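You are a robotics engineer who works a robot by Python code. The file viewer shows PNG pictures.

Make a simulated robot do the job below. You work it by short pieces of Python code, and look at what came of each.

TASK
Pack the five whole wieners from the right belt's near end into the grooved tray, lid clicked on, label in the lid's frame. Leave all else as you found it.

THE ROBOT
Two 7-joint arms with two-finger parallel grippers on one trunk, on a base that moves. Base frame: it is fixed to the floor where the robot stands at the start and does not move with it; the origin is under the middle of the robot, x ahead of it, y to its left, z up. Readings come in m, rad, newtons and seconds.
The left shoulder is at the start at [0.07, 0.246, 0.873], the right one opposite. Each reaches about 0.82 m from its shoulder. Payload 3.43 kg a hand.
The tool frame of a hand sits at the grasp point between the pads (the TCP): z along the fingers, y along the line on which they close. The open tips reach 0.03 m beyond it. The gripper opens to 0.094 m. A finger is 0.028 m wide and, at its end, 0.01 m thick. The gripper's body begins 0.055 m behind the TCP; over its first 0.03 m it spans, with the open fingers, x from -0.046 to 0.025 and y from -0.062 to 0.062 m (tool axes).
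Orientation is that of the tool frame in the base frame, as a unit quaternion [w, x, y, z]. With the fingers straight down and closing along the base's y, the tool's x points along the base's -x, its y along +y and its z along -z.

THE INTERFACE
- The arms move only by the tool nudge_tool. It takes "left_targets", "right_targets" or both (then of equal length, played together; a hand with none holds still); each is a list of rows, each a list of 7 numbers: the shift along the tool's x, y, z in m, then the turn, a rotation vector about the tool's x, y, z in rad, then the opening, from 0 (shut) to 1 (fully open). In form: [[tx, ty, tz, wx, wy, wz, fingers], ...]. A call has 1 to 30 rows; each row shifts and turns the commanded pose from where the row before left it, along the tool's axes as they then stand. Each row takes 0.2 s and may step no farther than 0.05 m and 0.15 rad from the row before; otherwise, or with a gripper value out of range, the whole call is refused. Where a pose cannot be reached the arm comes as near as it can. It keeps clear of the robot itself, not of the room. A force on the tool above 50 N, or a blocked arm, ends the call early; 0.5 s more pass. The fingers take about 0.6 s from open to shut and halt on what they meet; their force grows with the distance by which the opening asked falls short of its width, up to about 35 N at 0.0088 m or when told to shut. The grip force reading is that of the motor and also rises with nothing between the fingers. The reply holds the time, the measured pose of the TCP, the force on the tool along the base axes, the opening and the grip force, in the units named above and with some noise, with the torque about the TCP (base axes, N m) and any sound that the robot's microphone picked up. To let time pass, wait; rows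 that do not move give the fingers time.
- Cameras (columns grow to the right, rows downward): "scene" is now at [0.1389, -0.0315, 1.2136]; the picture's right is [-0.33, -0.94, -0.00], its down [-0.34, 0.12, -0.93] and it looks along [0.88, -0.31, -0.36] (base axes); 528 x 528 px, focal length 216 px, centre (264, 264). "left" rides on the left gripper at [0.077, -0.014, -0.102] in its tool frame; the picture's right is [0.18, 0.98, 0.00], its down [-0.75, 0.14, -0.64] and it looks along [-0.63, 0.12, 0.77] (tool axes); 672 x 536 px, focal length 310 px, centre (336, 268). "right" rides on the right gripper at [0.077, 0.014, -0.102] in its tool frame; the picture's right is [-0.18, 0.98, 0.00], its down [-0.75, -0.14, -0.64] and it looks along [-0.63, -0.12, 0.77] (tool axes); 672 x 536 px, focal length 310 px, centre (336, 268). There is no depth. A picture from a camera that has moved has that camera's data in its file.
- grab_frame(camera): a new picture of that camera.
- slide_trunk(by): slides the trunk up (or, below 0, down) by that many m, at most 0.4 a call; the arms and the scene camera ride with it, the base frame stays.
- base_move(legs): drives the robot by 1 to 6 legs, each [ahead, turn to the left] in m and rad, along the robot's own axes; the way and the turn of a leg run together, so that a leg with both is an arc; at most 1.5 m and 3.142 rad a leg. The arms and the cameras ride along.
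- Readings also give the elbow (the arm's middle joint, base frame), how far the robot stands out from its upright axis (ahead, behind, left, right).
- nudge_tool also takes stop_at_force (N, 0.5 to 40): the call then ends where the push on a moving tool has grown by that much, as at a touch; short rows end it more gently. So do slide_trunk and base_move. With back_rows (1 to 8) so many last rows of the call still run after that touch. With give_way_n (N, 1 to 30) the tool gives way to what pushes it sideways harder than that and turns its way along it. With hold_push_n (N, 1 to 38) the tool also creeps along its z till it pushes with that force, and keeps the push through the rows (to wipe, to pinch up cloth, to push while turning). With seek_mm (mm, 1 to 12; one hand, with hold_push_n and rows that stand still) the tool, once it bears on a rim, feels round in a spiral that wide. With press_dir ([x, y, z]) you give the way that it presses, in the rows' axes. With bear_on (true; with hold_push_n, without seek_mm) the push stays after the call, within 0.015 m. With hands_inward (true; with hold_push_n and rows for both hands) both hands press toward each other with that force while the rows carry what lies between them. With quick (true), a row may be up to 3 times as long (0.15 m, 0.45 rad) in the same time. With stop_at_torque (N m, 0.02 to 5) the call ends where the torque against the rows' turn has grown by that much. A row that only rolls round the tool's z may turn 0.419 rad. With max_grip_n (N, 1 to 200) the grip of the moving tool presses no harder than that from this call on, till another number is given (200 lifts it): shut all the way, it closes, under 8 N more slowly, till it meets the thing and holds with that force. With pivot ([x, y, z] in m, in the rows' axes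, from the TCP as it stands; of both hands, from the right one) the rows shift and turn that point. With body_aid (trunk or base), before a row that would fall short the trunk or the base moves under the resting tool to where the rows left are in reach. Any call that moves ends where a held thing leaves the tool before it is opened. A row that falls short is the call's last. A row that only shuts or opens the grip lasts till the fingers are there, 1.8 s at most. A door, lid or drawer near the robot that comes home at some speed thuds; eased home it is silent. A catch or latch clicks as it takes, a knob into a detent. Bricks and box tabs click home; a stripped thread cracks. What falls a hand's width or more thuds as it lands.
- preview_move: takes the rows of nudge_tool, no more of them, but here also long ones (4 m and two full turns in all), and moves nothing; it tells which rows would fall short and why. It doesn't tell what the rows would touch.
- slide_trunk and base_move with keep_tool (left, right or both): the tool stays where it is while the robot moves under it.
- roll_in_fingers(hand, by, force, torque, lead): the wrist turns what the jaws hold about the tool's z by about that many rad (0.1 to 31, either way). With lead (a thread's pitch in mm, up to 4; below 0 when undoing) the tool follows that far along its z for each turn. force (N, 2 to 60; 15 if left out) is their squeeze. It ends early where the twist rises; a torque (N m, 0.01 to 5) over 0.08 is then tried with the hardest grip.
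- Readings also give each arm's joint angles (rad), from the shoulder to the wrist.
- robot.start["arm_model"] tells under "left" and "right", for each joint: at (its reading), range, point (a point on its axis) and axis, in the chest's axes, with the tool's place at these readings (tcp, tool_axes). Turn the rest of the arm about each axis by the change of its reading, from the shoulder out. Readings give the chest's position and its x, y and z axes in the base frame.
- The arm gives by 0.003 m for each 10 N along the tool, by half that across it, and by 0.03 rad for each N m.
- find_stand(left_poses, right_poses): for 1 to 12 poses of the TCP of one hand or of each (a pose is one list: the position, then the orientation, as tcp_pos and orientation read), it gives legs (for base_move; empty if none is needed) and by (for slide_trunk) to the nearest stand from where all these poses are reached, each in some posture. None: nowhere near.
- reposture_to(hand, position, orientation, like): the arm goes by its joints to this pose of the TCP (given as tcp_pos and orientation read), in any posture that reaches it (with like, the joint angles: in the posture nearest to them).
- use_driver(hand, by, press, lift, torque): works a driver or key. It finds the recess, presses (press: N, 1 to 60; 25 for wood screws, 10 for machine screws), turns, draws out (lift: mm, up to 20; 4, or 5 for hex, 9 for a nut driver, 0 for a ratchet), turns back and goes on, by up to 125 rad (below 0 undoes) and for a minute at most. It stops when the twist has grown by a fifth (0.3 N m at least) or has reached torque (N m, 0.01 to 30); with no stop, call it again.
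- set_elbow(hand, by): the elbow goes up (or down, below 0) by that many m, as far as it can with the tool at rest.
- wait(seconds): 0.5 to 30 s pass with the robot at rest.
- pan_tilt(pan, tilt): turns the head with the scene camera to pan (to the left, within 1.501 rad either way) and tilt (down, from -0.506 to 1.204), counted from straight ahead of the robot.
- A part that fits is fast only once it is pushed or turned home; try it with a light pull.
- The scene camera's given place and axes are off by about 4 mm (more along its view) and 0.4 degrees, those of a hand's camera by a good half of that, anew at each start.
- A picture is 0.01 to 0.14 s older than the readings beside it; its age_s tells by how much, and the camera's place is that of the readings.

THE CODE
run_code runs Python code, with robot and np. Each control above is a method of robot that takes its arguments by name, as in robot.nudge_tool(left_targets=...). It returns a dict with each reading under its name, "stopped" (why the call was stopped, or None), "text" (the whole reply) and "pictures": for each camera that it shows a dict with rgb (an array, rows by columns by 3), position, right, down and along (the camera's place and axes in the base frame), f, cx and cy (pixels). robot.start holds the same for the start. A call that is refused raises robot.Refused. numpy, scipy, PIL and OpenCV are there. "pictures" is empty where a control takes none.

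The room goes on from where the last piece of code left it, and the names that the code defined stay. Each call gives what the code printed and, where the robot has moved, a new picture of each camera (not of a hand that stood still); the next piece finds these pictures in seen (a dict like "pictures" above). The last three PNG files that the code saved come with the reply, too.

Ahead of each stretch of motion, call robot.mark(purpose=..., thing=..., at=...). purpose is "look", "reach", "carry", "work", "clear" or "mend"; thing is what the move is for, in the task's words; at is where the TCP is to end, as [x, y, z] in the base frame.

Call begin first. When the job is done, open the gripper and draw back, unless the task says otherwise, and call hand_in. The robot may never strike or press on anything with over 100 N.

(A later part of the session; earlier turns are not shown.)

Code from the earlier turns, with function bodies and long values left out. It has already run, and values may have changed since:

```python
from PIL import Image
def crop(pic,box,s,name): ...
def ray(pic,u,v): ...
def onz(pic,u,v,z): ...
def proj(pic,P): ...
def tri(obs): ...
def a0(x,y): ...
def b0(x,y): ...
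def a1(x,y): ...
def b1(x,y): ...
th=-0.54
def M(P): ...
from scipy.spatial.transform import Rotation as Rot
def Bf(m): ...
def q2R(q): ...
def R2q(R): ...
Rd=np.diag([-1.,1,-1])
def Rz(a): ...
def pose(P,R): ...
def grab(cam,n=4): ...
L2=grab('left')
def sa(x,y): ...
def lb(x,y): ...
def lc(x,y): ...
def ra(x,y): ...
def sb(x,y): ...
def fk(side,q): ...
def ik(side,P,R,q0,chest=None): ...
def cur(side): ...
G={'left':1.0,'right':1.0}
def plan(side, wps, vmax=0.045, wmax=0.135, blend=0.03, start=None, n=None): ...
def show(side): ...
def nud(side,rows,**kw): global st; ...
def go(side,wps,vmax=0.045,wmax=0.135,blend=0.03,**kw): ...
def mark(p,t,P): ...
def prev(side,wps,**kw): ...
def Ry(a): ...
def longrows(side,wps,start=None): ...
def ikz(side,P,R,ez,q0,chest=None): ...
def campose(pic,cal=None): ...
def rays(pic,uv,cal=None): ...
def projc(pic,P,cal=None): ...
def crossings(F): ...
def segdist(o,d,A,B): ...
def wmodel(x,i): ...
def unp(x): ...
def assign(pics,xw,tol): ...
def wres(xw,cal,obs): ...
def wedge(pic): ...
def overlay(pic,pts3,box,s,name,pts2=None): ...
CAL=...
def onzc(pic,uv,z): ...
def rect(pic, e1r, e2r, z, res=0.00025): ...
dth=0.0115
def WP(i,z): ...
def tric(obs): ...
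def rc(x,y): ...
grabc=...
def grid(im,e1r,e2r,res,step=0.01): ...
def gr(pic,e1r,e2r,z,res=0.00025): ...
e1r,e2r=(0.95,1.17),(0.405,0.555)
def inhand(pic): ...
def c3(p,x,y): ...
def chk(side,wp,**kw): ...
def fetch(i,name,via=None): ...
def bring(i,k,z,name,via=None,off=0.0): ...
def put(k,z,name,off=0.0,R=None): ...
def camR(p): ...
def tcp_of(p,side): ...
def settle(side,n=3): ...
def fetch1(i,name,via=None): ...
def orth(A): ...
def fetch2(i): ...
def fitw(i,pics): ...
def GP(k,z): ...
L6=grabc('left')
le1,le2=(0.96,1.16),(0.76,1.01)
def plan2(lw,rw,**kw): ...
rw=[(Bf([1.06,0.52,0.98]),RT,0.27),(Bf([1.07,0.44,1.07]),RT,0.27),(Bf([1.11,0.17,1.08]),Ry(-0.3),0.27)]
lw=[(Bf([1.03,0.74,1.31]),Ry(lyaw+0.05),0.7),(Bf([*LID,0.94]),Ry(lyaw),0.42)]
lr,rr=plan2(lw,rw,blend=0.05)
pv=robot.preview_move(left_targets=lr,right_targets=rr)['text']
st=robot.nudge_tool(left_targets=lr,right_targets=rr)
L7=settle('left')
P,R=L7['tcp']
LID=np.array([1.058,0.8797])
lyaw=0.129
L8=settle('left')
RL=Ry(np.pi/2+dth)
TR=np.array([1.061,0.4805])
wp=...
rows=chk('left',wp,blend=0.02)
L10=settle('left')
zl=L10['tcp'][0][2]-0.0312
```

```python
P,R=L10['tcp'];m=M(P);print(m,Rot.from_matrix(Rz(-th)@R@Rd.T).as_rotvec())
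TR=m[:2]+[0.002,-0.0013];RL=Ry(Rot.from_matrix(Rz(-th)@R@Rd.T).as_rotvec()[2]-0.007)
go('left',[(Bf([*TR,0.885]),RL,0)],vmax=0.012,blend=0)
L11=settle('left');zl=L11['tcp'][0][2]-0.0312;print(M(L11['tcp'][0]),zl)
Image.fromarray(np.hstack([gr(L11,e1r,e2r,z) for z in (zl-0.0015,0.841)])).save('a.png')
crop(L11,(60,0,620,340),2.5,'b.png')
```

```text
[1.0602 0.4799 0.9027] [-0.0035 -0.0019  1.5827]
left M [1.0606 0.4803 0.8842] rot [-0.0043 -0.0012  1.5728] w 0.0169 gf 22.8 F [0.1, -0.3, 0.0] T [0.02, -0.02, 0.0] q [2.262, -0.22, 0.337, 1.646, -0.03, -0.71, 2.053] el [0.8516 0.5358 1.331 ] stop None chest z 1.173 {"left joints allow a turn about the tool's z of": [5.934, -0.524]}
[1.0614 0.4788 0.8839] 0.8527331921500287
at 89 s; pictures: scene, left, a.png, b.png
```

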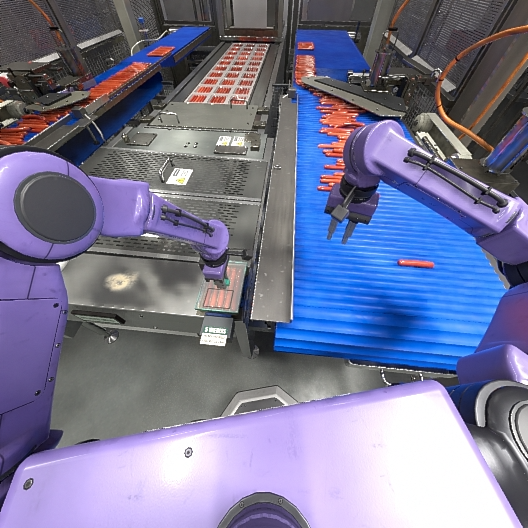

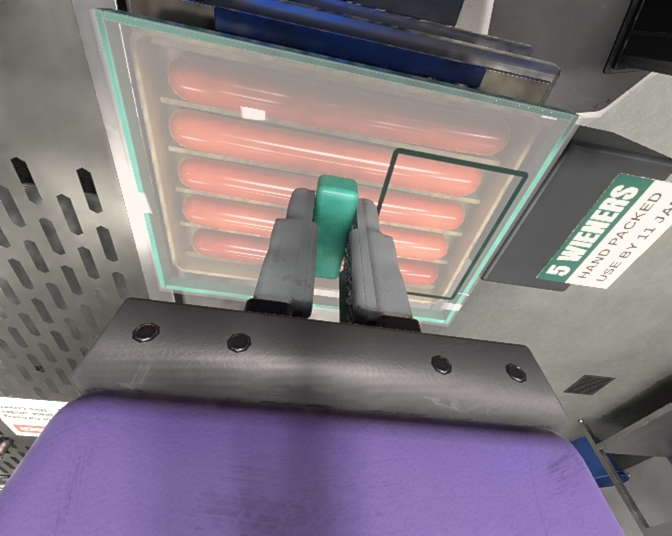

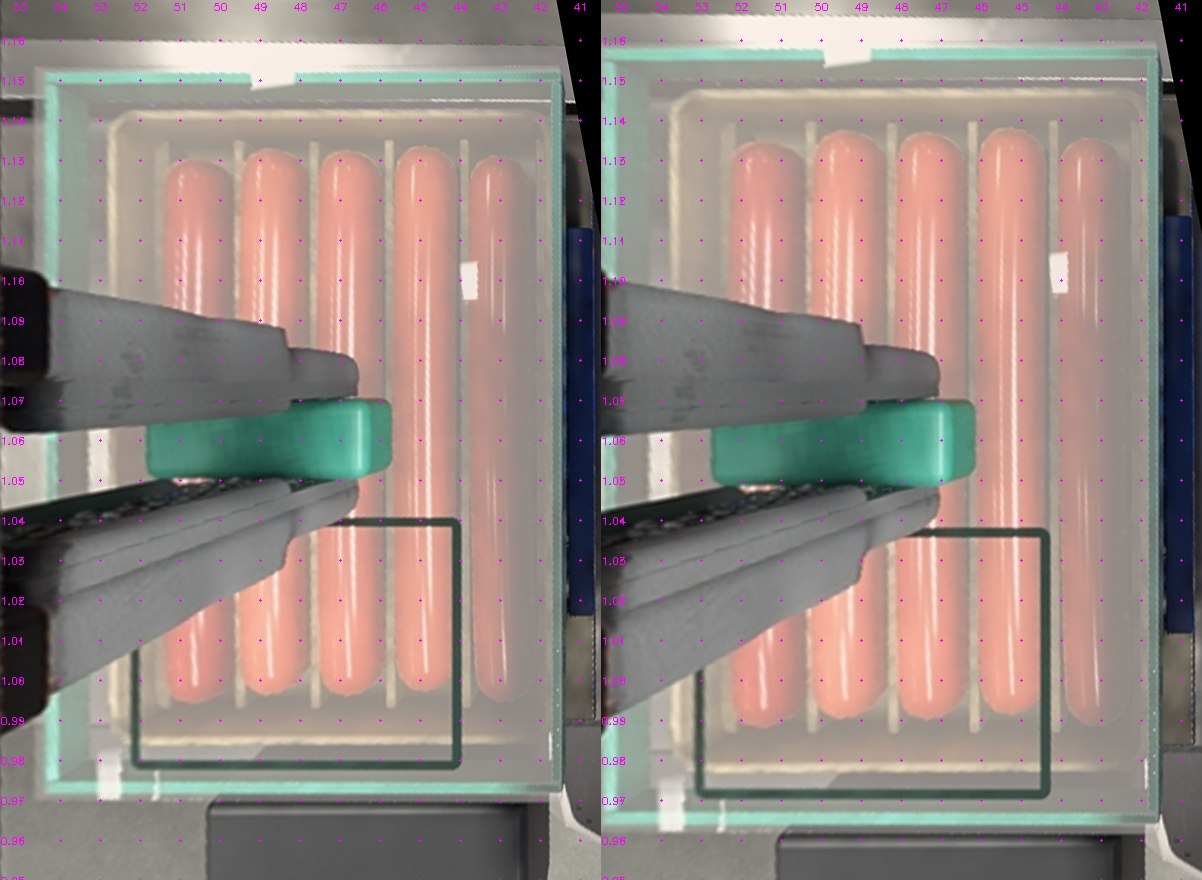

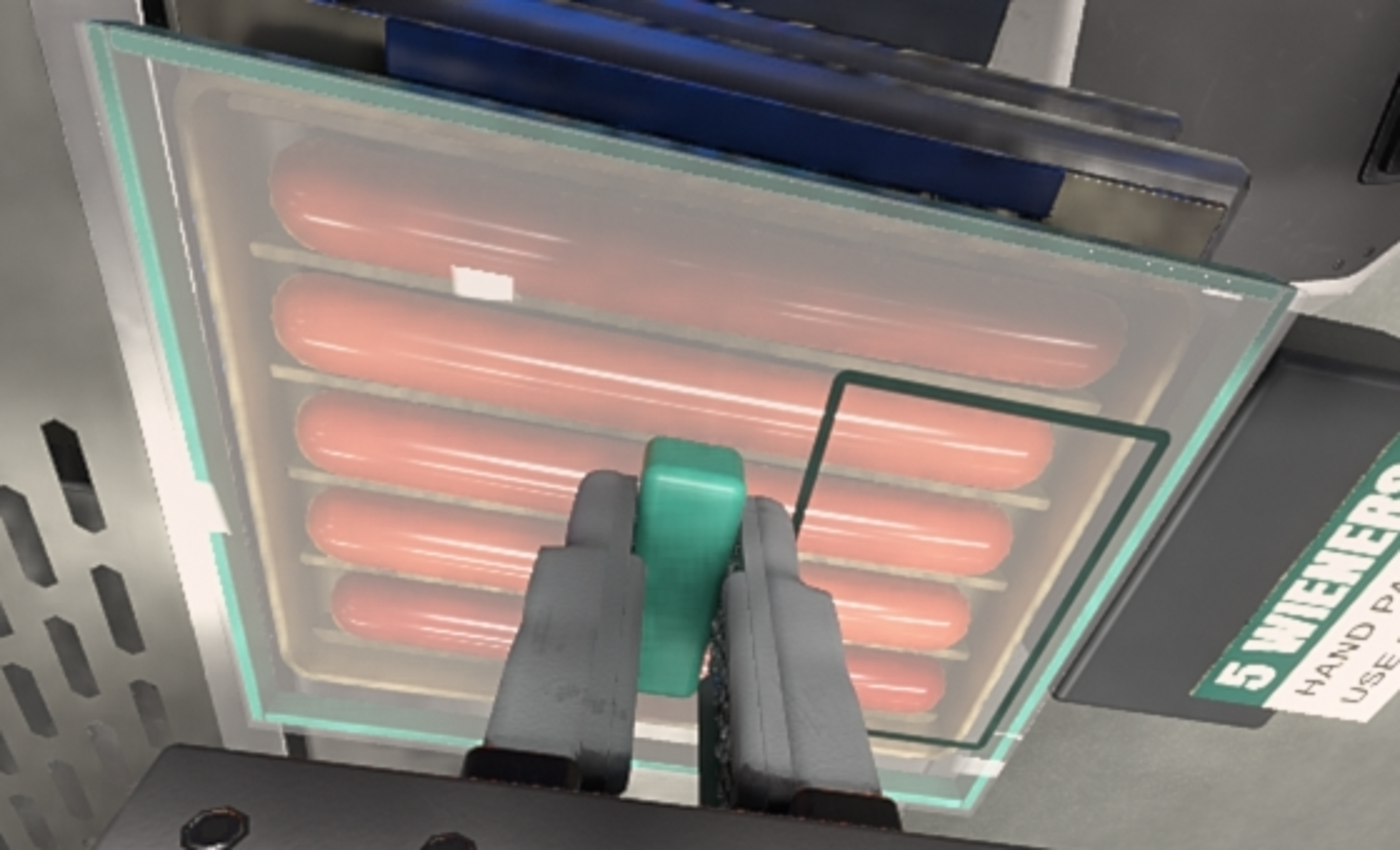

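```python
mark("work","lid, pressed home on the tray",Bf([*TR,0.872]))
nud('left',[[0,0,0.0012,0,0,0,0]]*13,stop_at_force=6)
print(st['text'])
L12=settle('left');crop(L12,(60,0,620,340),2.5,'b.png')
```

```text
left M [1.0617 0.4797 0.8735] rot [-0.0015 -0.0027  1.5728] w 0.0169 gf 22.8 F [-0.2, -0.3, 0.8] T [0.04, 0.02, -0.05] q [2.238, -0.232, 0.326, 1.634, -0.031, -0.693, 2.046] el [0.8565 0.5368 1.3262] stop stopped in row 13 (left hand): the force on the tool changed by as much as was asked; the commanded pose now lies on the row's line, as far along as the tool got chest z 1.1729 {"left joints allow a turn about the tool's z of": [5.934, -0.524], 'stopped in row 13 (left hand)': "the force on the tool changed by as much as was asked; the commanded pose now lies on the row's line, as far along as the tool got"}
t: 92.5
left_tcp_pos: [1.1573, -0.1344, 0.8735]
left_orientation: [0.001, -0.494, 0.87, -0.001]
left_wrist_force: [-0.2, -0.3, 0.8]
left_torque: [0.04, 0.02, -0.05]
left_gripper_width: 0.0169
left_grip_force: 22.8
left_joint angles: [2.238, -0.232, 0.326, 1.634, -0.031, -0.693, 2.046]
left_elbow: [1.0106, 0.0201, 1.3262]
right_tcp_pos: [1.0408, -0.4271, 1.0794]
right_orientation: [-0.001, 0.405, 0.914, -0.001]
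right_wrist_force: [-0.1, 0.8, 0.5]
right_torque: [0.06, 0.0, -0.05]
right_gripper_width: 0.0261
right_grip_force: 0.0
right_joint angles: [1.574, 1.054, 1.843, 1.941, -0.62, -2.311, 2.304]
right_elbow: [0.7607, -0.5907, 1.1818]
left joints allow a turn about the tool's z of: [5.934, -0.524]
trunk travel left (down, up): [-0.754, 0.086]
robot x, y, heading: [0.6682, -0.0576, -0.281]
stands out: [0.551, 0.272, 0.311, 0.556]
chest position: [0.6662, -0.0592, 1.1729]
chest axes: [[0.9609, -0.2767, -0.0001], [0.2767, 0.9609, 0.0002], [0.0, -0.0002, 1.0]]
head pan, tilt: [-0.15, 0.951]
stopped in row 13 (left hand): the force on the tool changed by as much as was asked; the commanded pose now lies on the row's line, as far along as the tool got
at 92 s; pictures: scene, left, b.png
```

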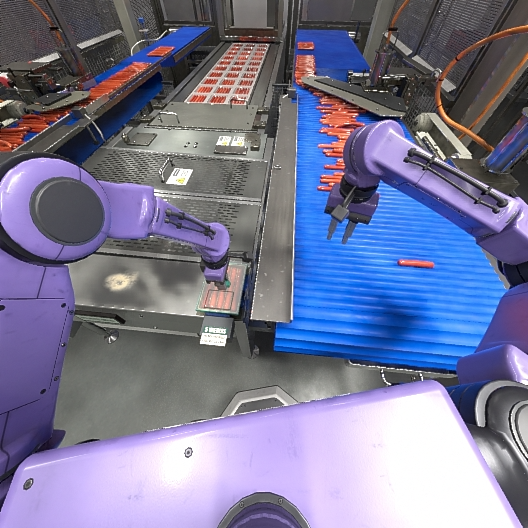

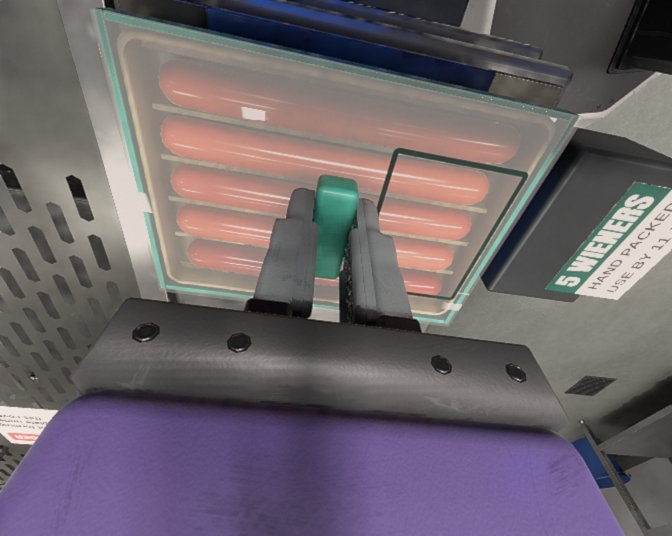

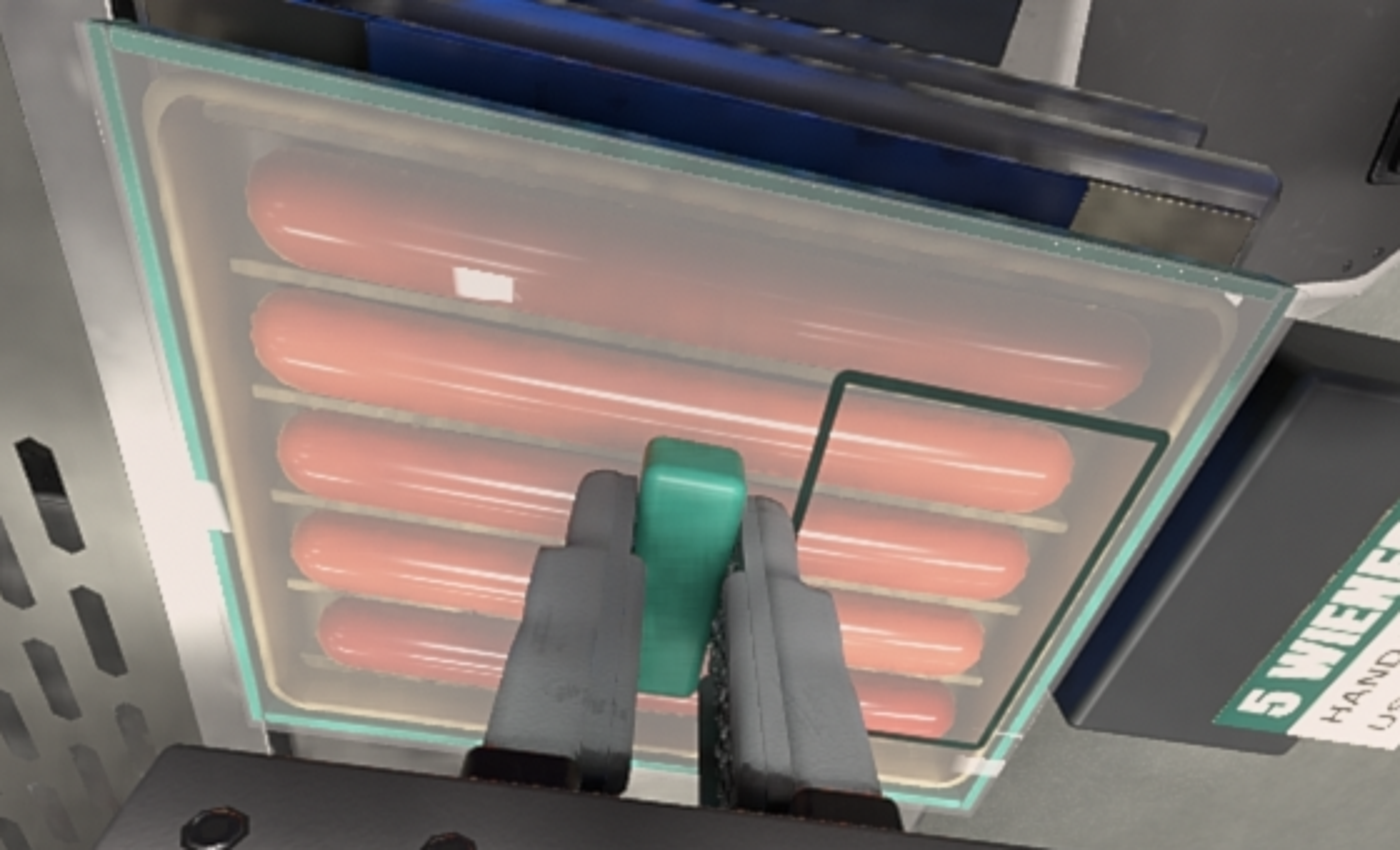

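```python
nud('left',[[0,0,0.0015,0,0,0,0]]*8,stop_at_force=32)
print(st['text'])
L13=settle('left');crop(L13,(60,0,620,340),2.5,'b.png')
```

```text
left M [1.0618 0.4793 0.8739] rot [ 0.0012 -0.0043  1.5711] w 0.0169 gf 23.1 F [-2.1, 1.0, 26.4] T [0.05, 0.02, 0.0] q [2.224, -0.236, 0.321, 1.618, -0.028, -0.698, 2.044] el [0.8601 0.534  1.321 ] stop None chest z 1.1731 {"left joints allow a turn about the tool's z of": [5.934, -0.524], 'heard': 'snap'}
t: 94.3
left_tcp_pos: [1.1572, -0.1348, 0.8739]
left_orientation: [0.002, -0.493, 0.87, 0.0]
left_wrist_force: [-2.1, 1.0, 26.4]
left_torque: [0.05, 0.02, 0.0]
left_gripper_width: 0.0169
left_grip_force: 23.1
left_joint angles: [2.224, -0.236, 0.321, 1.618, -0.028, -0.698, 2.044]
left_elbow: [1.0123, 0.0158, 1.321]
right_tcp_pos: [1.0389, -0.4275, 1.081]
right_orientation: [0.0, 0.405, 0.914, -0.001]
right_wrist_force: [0.8, 0.0, -0.1]
right_torque: [0.0, -0.02, 0.01]
right_gripper_width: 0.0261
right_grip_force: 0.0
right_joint angles: [1.573, 1.056, 1.843, 1.941, -0.621, -2.309, 2.302]
right_elbow: [0.7607, -0.5907, 1.1818]
left joints allow a turn about the tool's z of: [5.934, -0.524]
trunk travel left (down, up): [-0.754, 0.086]
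robot x, y, heading: [0.6682, -0.0576, -0.281]
stands out: [0.55, 0.272, 0.311, 0.557]
chest position: [0.6634, -0.0591, 1.1731]
chest axes: [[0.9609, -0.2767, 0.0029], [0.2767, 0.9609, 0.0005], [-0.0029, 0.0003, 1.0]]
head pan, tilt: [-0.15, 0.951]
heard: snap
at 94 s; pictures: scene, b.png
```

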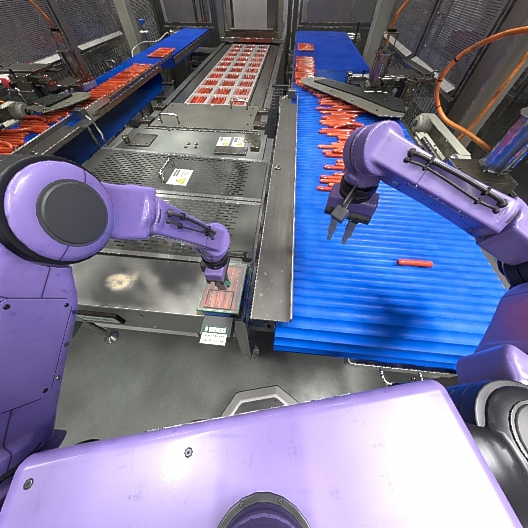

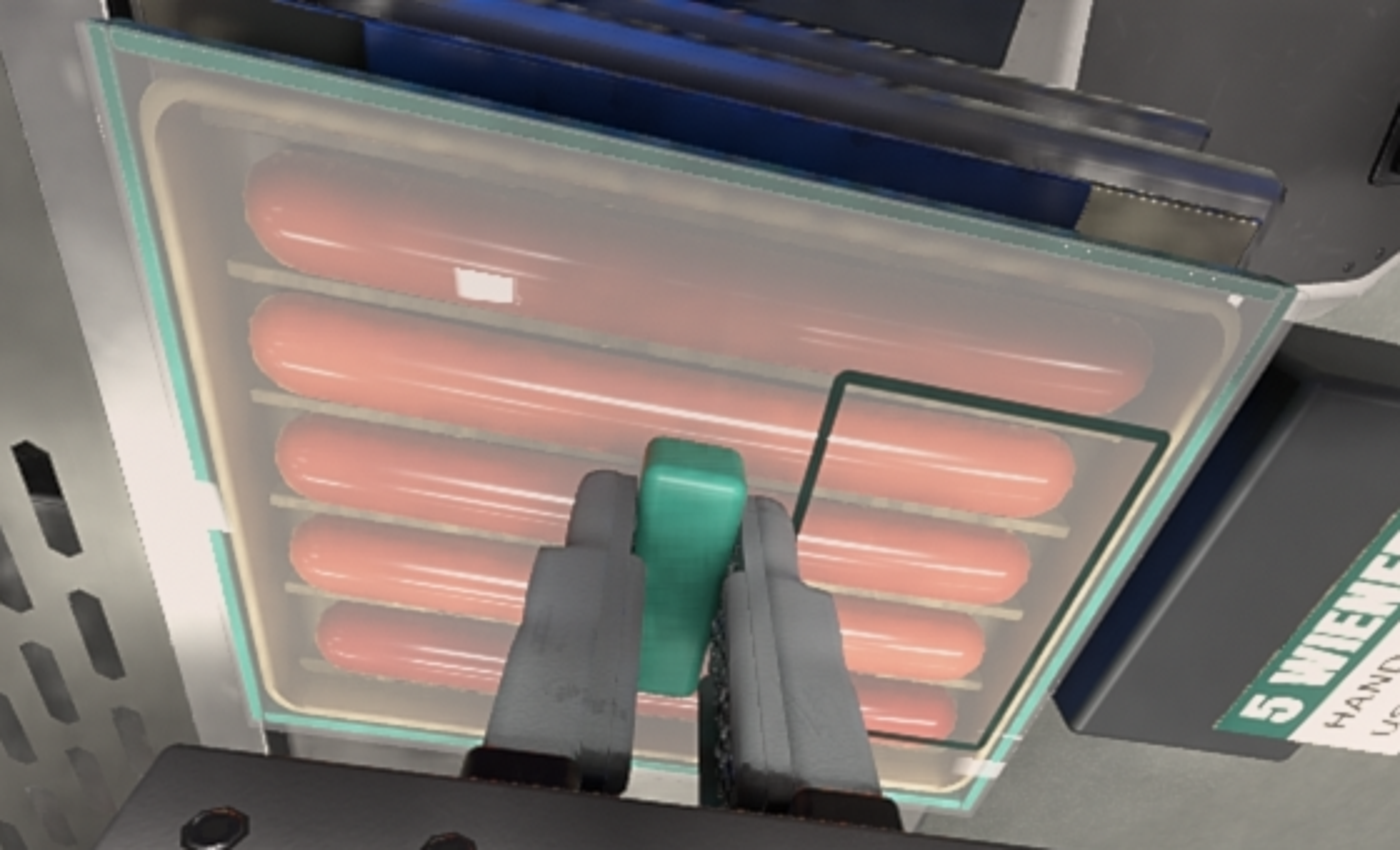

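```python
mark("work","lid, checked with a light pull",Bf([*TR,0.877]))
nud('left',[[0,0,-0.005,0,0,0,0],[0,0,-0.005,0,0,0,0],[0,0,-0.0035,0,0,0,0],[0,0,-0.002,0,0,0,0]])
L14=settle('left');crop(L14,(60,0,620,340),2.5,'b.png');print(M(L14['tcp'][0]))
crop(L10,(470,110,672,300),6,'a.png')
```

```text
left M [1.0616 0.4785 0.8754] rot [0.0046 0.0082 1.5728] w 0.0169 gf 22.6 F [-0.1, -0.2, -2.6] T [-0.04, -0.01, 0.02] q [2.239, -0.232, 0.326, 1.628, -0.019, -0.709, 2.046] el [0.8524 0.5358 1.3263] stop None chest z 1.175 {"left joints allow a turn about the tool's z of": [5.934, -0.524]}
[1.0616 0.4778 0.8766]
at 96 s; pictures: scene, right, left, b.png, a.png
```

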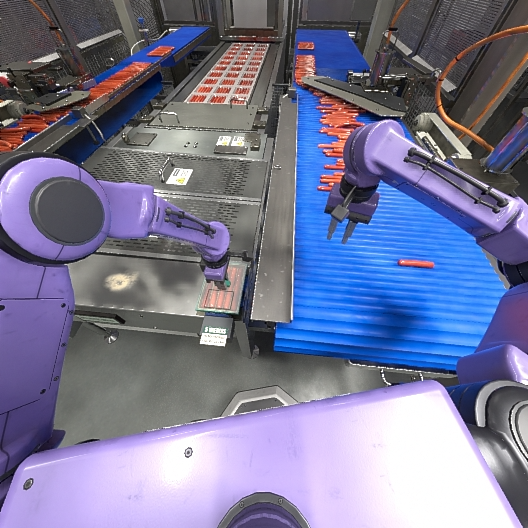

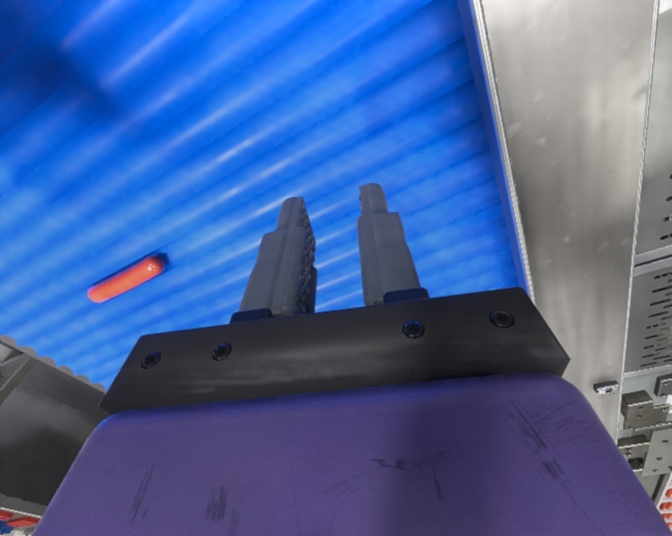

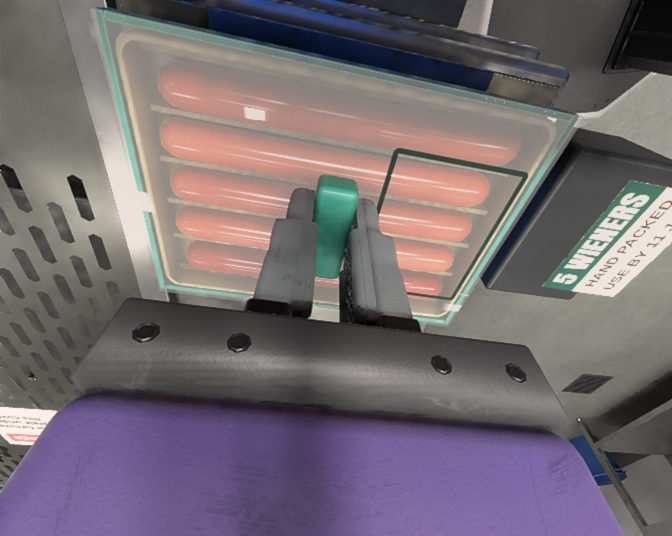

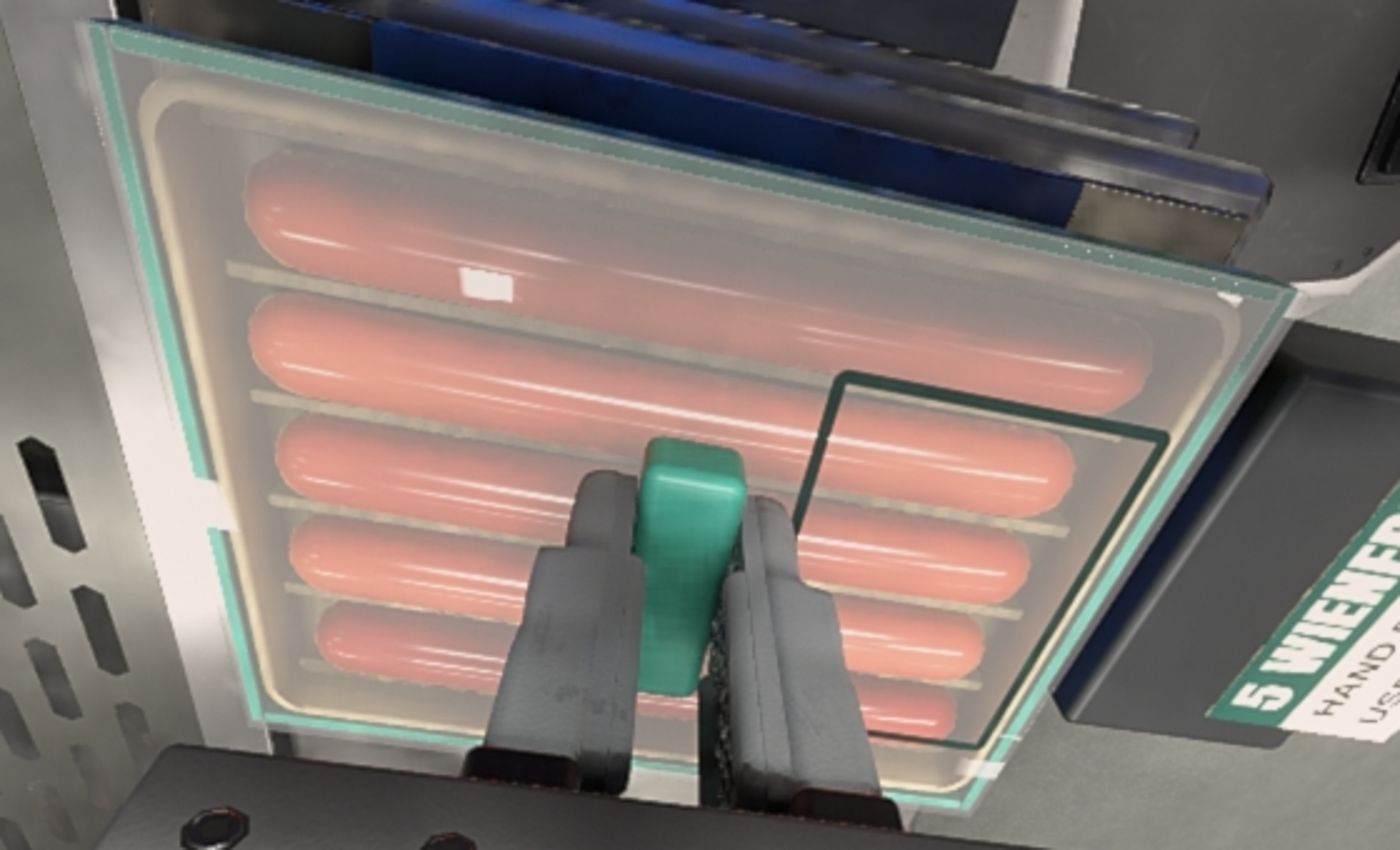

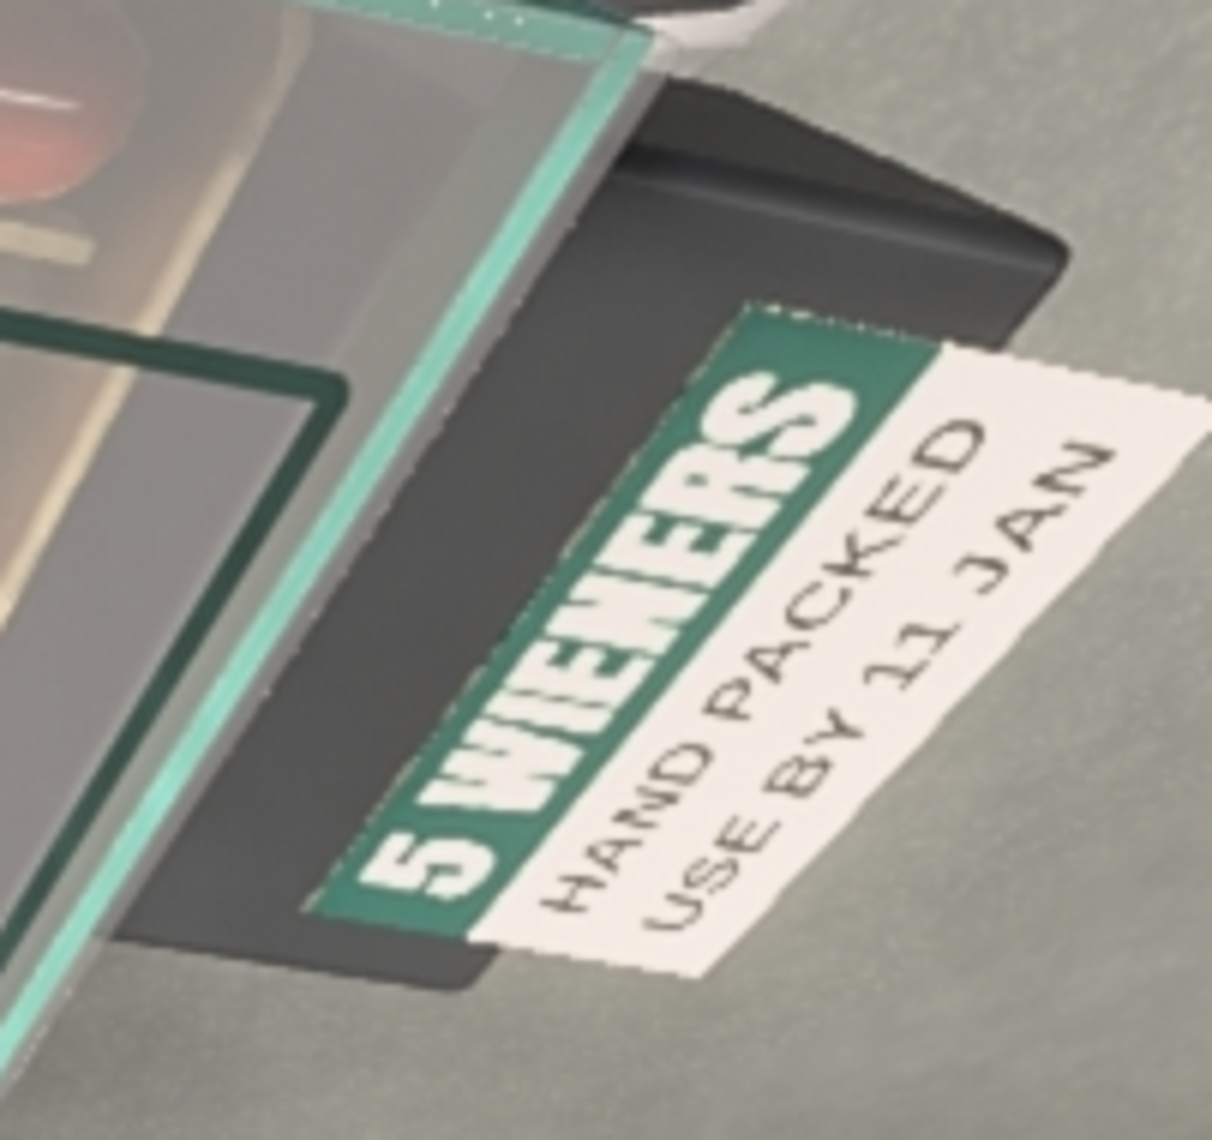

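```python
mark("clear","lid on the tray",Bf([*TR,0.873]))
nud('left',[[0,0,0.0022,0,0,0,0],[0,0,0.0016,0,0,0,0],[0,0,0,0,0,0,0],[0,0,0,0,0,0,0.3]])
L15=settle('left');print(M(L15['tcp'][0]))
be1,be2=(0.855,1.05),(0.41,0.55)
Image.fromarray(np.hstack([gr(p,be1,be2,0.835) for p in (L10,L15,L2)])).save('a.png')
Image.fromarray(np.hstack([gr(p,be1,be2,0.842) for p in (L10,L15,L2)])).save('b.png')
def l10(x,y): return (L10,470+x/6,110+y/6)
for n,o in dict(FL=[l10(305,910),lb(670,252),sa(864,488)],FR=[l10(750,302),lb(462,124),sa(1006,500)],NL=[l10(700,978),lb(775,50),sa(839,594)],D=[l10(465,992),lb(748,165)]).items():
    P,e=tric(o);print(n,M(P),e)
```

```text
left M [1.0614 0.4787 0.8737] rot [0.0043 0.0012 1.5728] w 0.0283 gf 0.0 F [0.4, -0.9, 0.4] T [-0.01, 0.03, 0.02] q [2.234, -0.239, 0.323, 1.627, -0.021, -0.7, 2.044] el [0.8559 0.5359 1.3263] stop None chest z 1.1751 {'left_mean force': [0.08, -0.4, -0.84], 'right_mean force': [-0.21, -0.1, 0.2], "left joints allow a turn about the tool's z of": [5.934, -0.524]}
[1.062  0.479  0.8751]
FL [0.9221 0.5095 0.836 ] [array([-1.4,  1.3]), array([ 1.5, -0.2]), array([ 1.2, -0.1])]
FR [0.9233 0.4386 0.8374] [array([-3.1,  4.5]), array([ 0.9, -0.3]), array([ 1.3, -0.1])]
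NL [0.8717 0.5088 0.837 ] [array([-1.4,  0.7]), array([ 1.2, -0.8]), array([ 0.8, -0.3])]
D [0.8971 0.5155 0.837 ] [array([-0.3,  0.2]), array([-0.1, -0.2])]
at 97 s; pictures: scene, left, a.png, b.png
```

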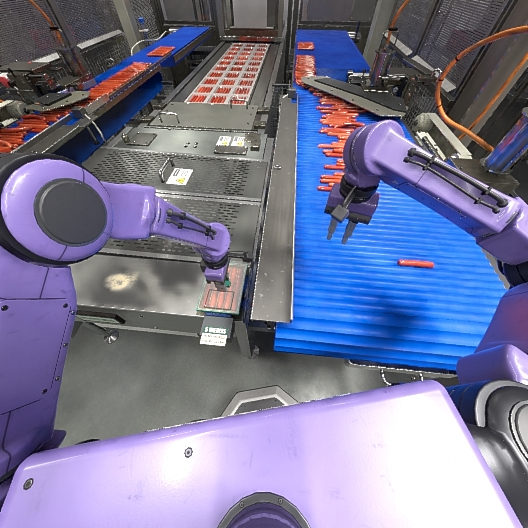

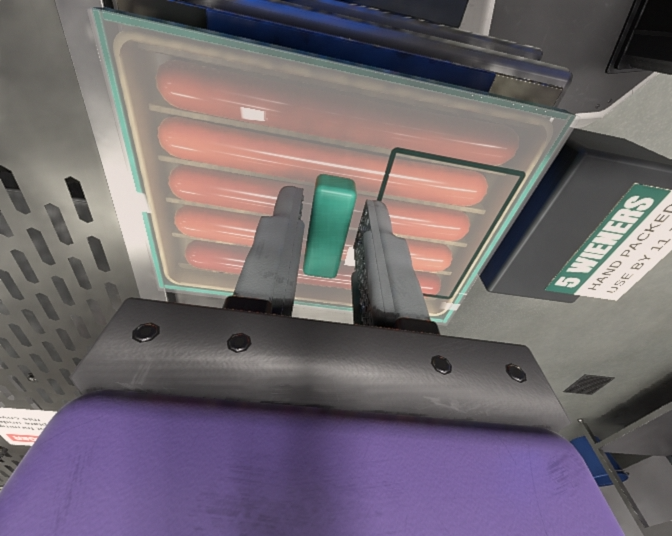

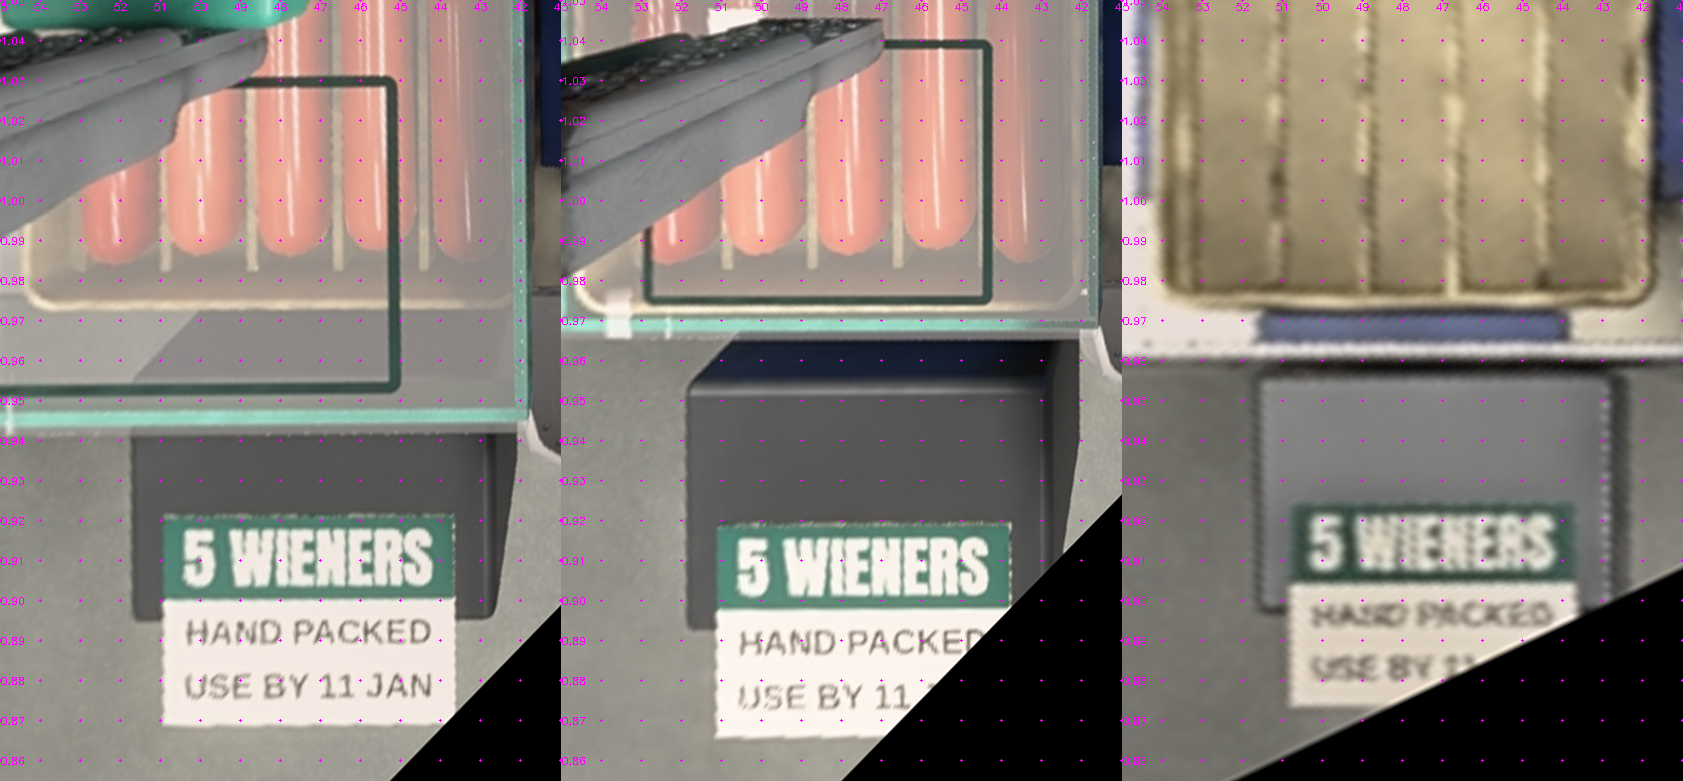

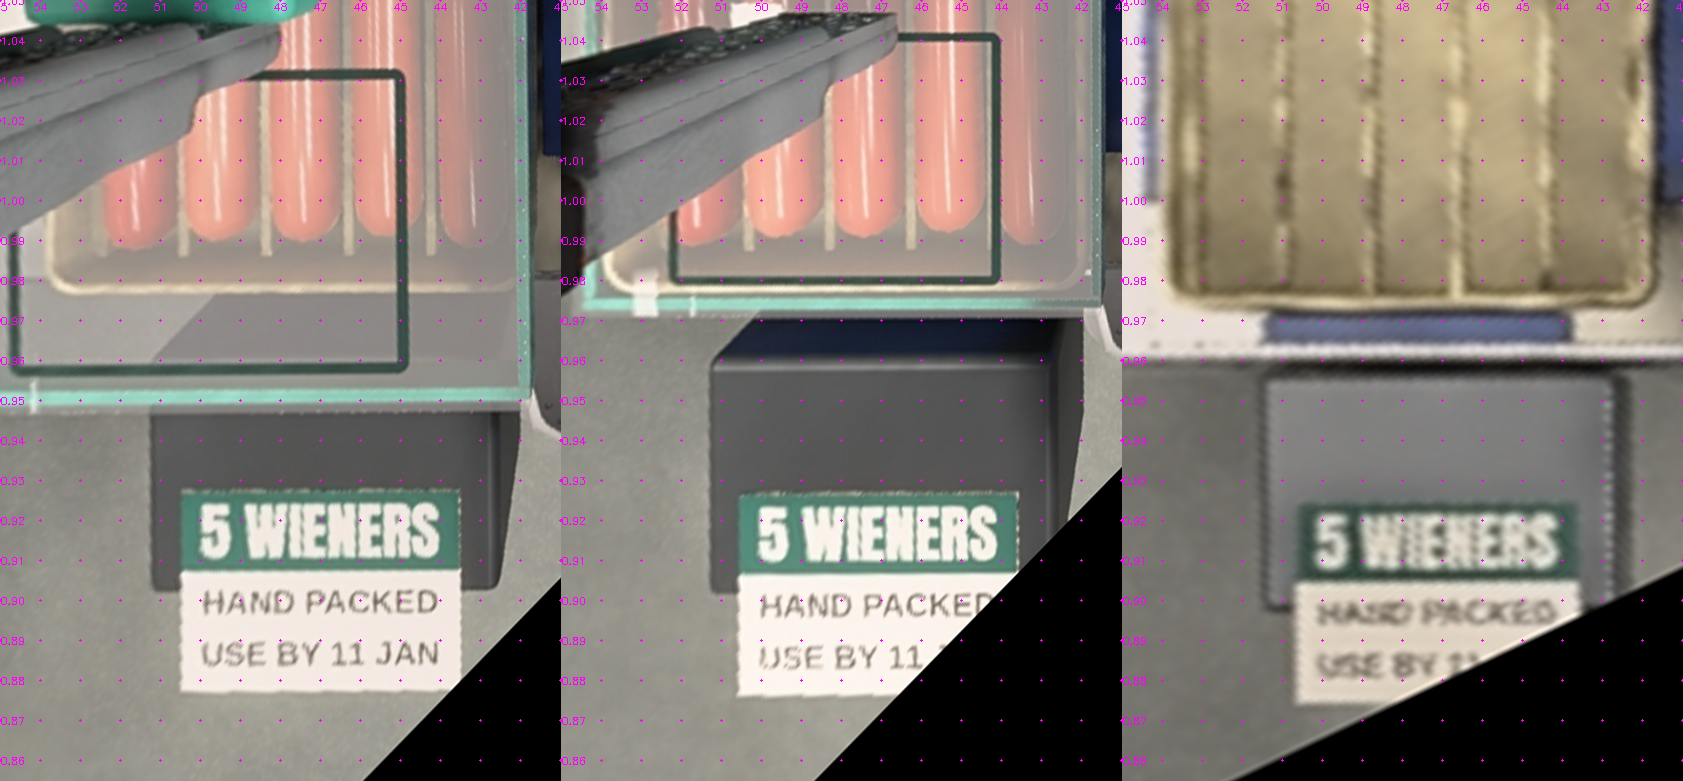

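```python
def RH(pitch,yaw=0.0):
    # fingers along +e1, pitched down by pitch; camera on the right
    R=np.array([[0,-1,0],[0,0,-1],[1,0,0]],float).T
    return Rz(th+yaw)@Rot.from_rotvec([0,pitch,0]).as_matrix()@R
print(np.linalg.det(RH(0)),Rot.from_matrix(RH(np.pi/2).T@cur('left')[1]).as_rotvec())
def tipP(m,R): return Bf(m)-R[:,2]*0.03
keys=[(tipP([1.0,0.48,0.90],RH(1.2)),RH(1.2)),(tipP([0.9,0.475,0.89],RH(.6)),RH(.6)),(tipP([0.855,0.4705,0.8415],RH(0)),RH(0)),(tipP([0.884,0.4705,0.8415],RH(0)),RH(0)),(tipP([0.995,0.481,0.86],RH(0.4)),RH(0.4)),(tipP([1.01,0.481,0.843],RH(1.2)),RH(1.2))]
cp=np.array(st['chest position']);cR=np.array(st['chest axes']).T
for back,dz in [(0,0),(0.15,0),(0.25,0),(0.25,-0.1)]:
    q=np.array(st['left_joint angles']);print(back,dz)
    for P,R in keys:
        q,e1,e2,el=ik('left',P,R,q,(cp-cR[:,0]*back+[0,0,dz],cR));print(q,round(e1,4),round(e2,4),M(el))
wp=[(Bf([1.062,0.479,0.91]),RH(np.pi/2),0.3)]+[(P,R,0.2) for P,R in keys]
print(robot.preview_move(left_targets=longrows('left',wp))['text'])
print(robot.find_stand(left_poses=[pose(P,R) for P,R in keys])['text'])
```

```text
1.0000000000000002 [-0.0051 -0.0036 -0.0025]
0 0
[ 2.6813 -0.3159  0.3905  2.2357 -0.1239 -0.0001  1.9411] 0.0 0.0 [0.7724 0.4872 1.4064]
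[ 0.3116  0.8954  1.7104  2.4933 -1.0443  1.6268 -0.7143] 0.0441 0.0519 [0.617  0.765  0.9824]
[ 0.1898  0.9578  1.3991  2.1793 -2.0924  1.6818 -0.1437] 0.0 0.0 [0.5795 0.7679 0.9873]
[ 0.2479  0.9317  1.4258  2.1652 -1.9963  1.6301 -0.1294] 0.0 0.0 [0.5935 0.7663 0.984 ]
[ 0.5914  0.9245  1.596   2.3323 -0.9715  1.4024 -0.4252] 0.0 0.0 [0.6586 0.7819 1.0113]
[ 0.8653  0.7181  1.8657  2.1372  0.1478  1.7969 -1.0845] 0.0 0.0 [0.7422 0.7584 1.0283]
0.15 0
[ 2.3385 -0.1918  0.2557  1.6631 -0.155  -0.3427  1.9194] 0.0 0.0 [0.6931 0.5056 1.3509]
[ 2.3795 -0.3814  0.2517  2.3236 -0.1858  1.1369  1.3706] 0.0 0.0 [0.6881 0.4504 1.3477]
[ 1.6142 -0.3814  0.0655  2.0434 -0.9948  2.6799  0.4475] 0.0 0.0 [0.7493 0.4719 1.1572]
[ 1.6373 -0.2784  0.1173  1.9856 -0.9489  2.489   0.5054] 0.0 0.0 [0.7518 0.5002 1.1642]
[ 1.9405  0.0959  0.3819  1.9375 -0.3863  1.2867  0.7884] 0.0 0.0 [0.7271 0.5967 1.254 ]
[ 1.7173  0.4277  1.0179  1.5571  1.1139  0.9932 -0.8412] 0.0 0.0 [0.7003 0.6728 1.1998]
0.25 0
[ 2.0467 -0.1456  0.2529  1.1228 -0.0987 -0.6576  1.8957] 0.0 0.0 [0.635  0.5039 1.2804]
[ 2.285  -0.3814  0.1019  1.9998 -0.2415  0.8479  1.5566] 0.0 0.0 [0.607  0.4331 1.3282]
[ 1.6839 -0.3814 -0.0159  1.8266 -0.6106  2.1215  0.9165] 0.0 0.0 [0.6535 0.4488 1.1761]
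[ 1.6855 -0.3331  0.0101  1.7419 -0.588   1.9978  0.9421] 0.0 0.0 [0.6547 0.462  1.177 ]
[ 1.9195 -0.1281  0.1975  1.5638 -0.264   0.9427  1.1724] 0.0 0.0 [0.6452 0.5134 1.2457]
[ 1.8778 -0.2207  0.1323  0.9705  0.0544 -0.6163  1.787 ] 0.0 0.0 [0.6498 0.4893 1.2323]
0.25 -0.1
[ 2.2361 -0.1092  0.3049  1.1483 -0.0255 -0.8553  1.9326] 0.0 0.0 [0.6098 0.5065 1.23  ]
[ 2.6136 -0.2688  0.1937  2.1187 -0.2262  0.6055  1.609 ] 0.0 0.0 [0.5451 0.4458 1.3003]
[ 2.0641 -0.3814  0.0981  2.1249 -0.5565  2.0342  0.9912] 0.0 0.0 [0.6342 0.4404 1.1759]
[ 2.054  -0.3326  0.108   2.0357 -0.5341  1.9175  1.0077] 0.0 0.0 [0.6361 0.4543 1.1757]
[ 2.2261 -0.1119  0.2312  1.7488 -0.1829  0.8053  1.2219] 0.0 0.0 [0.6114 0.5082 1.2272]
[ 2.1134 -0.1998  0.1758  1.0773  0.1222 -0.7615  1.8118] 0.0 0.0 [0.6291 0.4887 1.1962]
left hand would fall short: row 2, 3, 4, 5, 6, 7 (row 2: the arm would meet the robot's body; short by 0.012 m and 0.07 rad; another posture of the arm reaches the last pose; with body_aid the robot looks for a place from which the rows are in reach)
legs: [[0.0, -0.785], [-0.1061, 0.0], [0.0, 0.785]]
by: 0.0
at 97 s; pictures: scene
```

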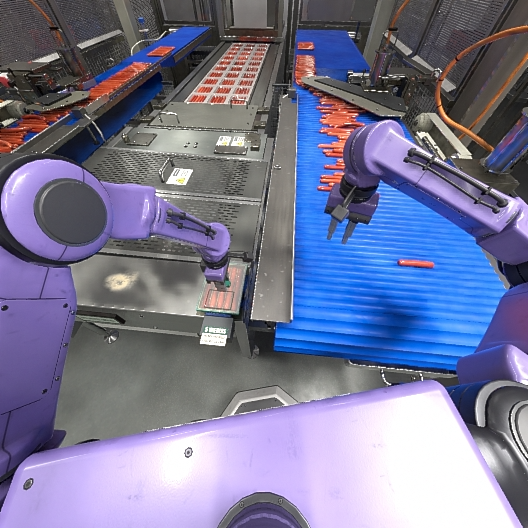

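```python
for back in (0.15,0.2,0.25,0.3):
    sh=cR[:,0]*back
    for mode in ('ride','keep'):
        wp=[(Bf([1.062,0.479,0.92]),RH(np.pi/2),0.3)]
        if mode=='keep': wp+=[(wp[0][0]+sh,wp[0][1],0.3)]+[(P+sh,R,0.2) for P,R in keys]
        else: wp+=[(tipP([0.85,0.46,0.87],RH(.8))+sh,RH(.8),0.2)]+[(P+sh,R,0.2) for P,R in keys[2:]]
        print(back,mode,robot.preview_move(left_targets=longrows('left',wp))['text'])
```

```text
0.15 ride left hand would fall short: row 2, 3, 4, 5, 6 (row 2: the arm would meet the robot's body; short by 0.059 m and 0.489 rad; another posture of the arm reaches the last pose; with body_aid the robot looks for a place from which the rows are in reach)
0.15 keep left hand would fall short: row 8 (row 8: the arm would meet the robot's body; short by 0.004 m and 0.122 rad; another posture of the arm reaches the last pose; with body_aid the robot looks for a place from which the rows are in reach)
0.2 ride left hand would fall short: row 2, 3, 4, 5, 6 (row 2: the arm would meet the robot's body; short by 0.033 m and 0.436 rad; another posture of the arm reaches the last pose; with body_aid the robot looks for a place from which the rows are in reach)
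0.2 keep left hand would fall short: row 2, 8 (row 2: the arm is stretched; short by 0.024 m and 0.0 rad; another posture of the arm reaches the last pose; with body_aid the robot looks for a place from which the rows are in reach)
0.25 ride left hand would fall short: row 2, 3, 4, 5, 6 (row 2: the arm would meet the robot's body; short by 0.027 m and 0.384 rad; another posture of the arm reaches the last pose; with body_aid the robot looks for a place from which the rows are in reach)
0.25 keep left hand would fall short: row 2, 3 (row 2: the arm is stretched; short by 0.074 m and 0.0 rad; another posture of the arm reaches the last pose; with body_aid the robot looks for a place from which the rows are in reach)
0.3 ride every row is in reach
0.3 keep left hand would fall short: row 2, 3 (row 2: the arm is stretched; short by 0.124 m and 0.0 rad; another posture of the arm reaches the last pose; with body_aid the robot looks for a place from which the rows are in reach)
at 97 s; pictures: scene
```

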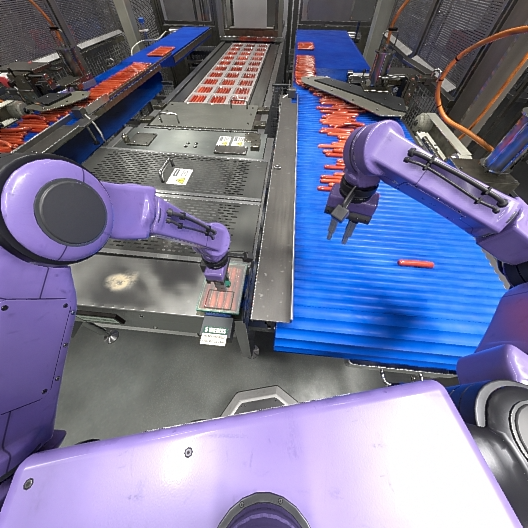

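```python
for back in (0.22,0.25,0.28):
    sh=cR[:,0]*back
    for vi in ([[0.88,0.48,0.89],1.2],[[0.87,0.47,0.88],1.0],[[0.90,0.50,0.90],0.9]):
        wp=[(Bf([1.062,0.479,0.92]),RH(np.pi/2),0.3),(tipP(vi[0],RH(vi[1]))+sh,RH(vi[1]),0.2),(tipP([0.86,0.47,0.87],RH(.3))+sh,RH(.3),0.2)]+[(P+sh,R,0.2) for P,R in keys[2:]]
        print(back,vi,robot.preview_move(left_targets=longrows('left',wp))['text'])
```

```text
0.22 [[0.88, 0.48, 0.89], 1.2] every row is in reach
0.22 [[0.87, 0.47, 0.88], 1.0] every row is in reach
0.22 [[0.9, 0.5, 0.9], 0.9] every row is in reach
0.25 [[0.88, 0.48, 0.89], 1.2] every row is in reach
0.25 [[0.87, 0.47, 0.88], 1.0] every row is in reach
0.25 [[0.9, 0.5, 0.9], 0.9] every row is in reach
0.28 [[0.88, 0.48, 0.89], 1.2] every row is in reach
0.28 [[0.87, 0.47, 0.88], 1.0] every row is in reach
0.28 [[0.9, 0.5, 0.9], 0.9] every row is in reach
at 97 s; pictures: scene
```

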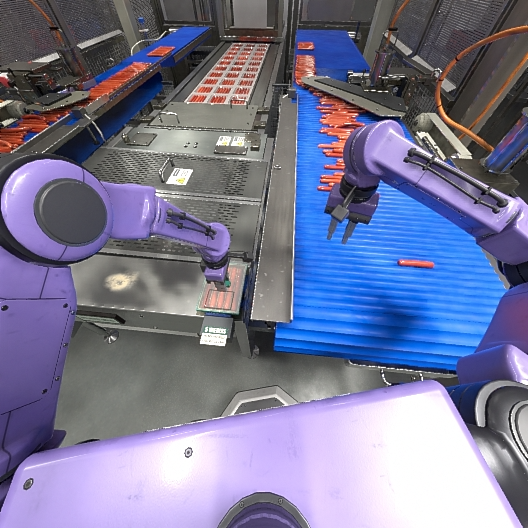

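```python
mark("clear","lid on the tray",Bf([1.075,0.53,0.92]))
go('left',[(Bf([1.062,0.479,0.905]),RH(np.pi/2),0.3),(Bf([1.075,0.53,0.92]),RH(1.4),0.25)],vmax=0.03,blend=0.01)
mark("reach","label",Bf([0.862,0.474,0.92]))
st=robot.base_move(legs=[[-0.22,0.0]]);show('left');print(st['robot x, y, heading'])
L16=settle('left');S9=grabc('scene')
Image.fromarray(np.hstack([gr(p,be1,be2,0.8415) for p in (L16,L15,S9)])).save('a.png')
```

```text
left M [1.0732 0.531  0.9195] rot [-0.1364 -0.1323  1.5664] w 0.0241 gf 0.1 F [0.4, -1.2, 0.1] T [-0.01, -0.01, 0.01] q [2.393, -0.122, 0.271, 1.787, -0.098, -0.51, 1.911] el [0.8268 0.5631 1.3653] stop None chest z 1.175 {"left joints allow a turn about the tool's z of": [5.76, -1.047]}
left M [0.8603 0.4757 0.9203] rot [-0.1359 -0.1346  1.5691] w 0.0241 gf 0.0 F [0.1, 0.3, -1.2] T [0.0, -0.02, 0.02] q [2.393, -0.124, 0.271, 1.787, -0.098, -0.51, 1.911] el [0.6173 0.5047 1.3641] stop None chest z 1.1719 {}
[0.4578, -0.0004, -0.285]
at 100 s; pictures: scene, right, left, a.png
```

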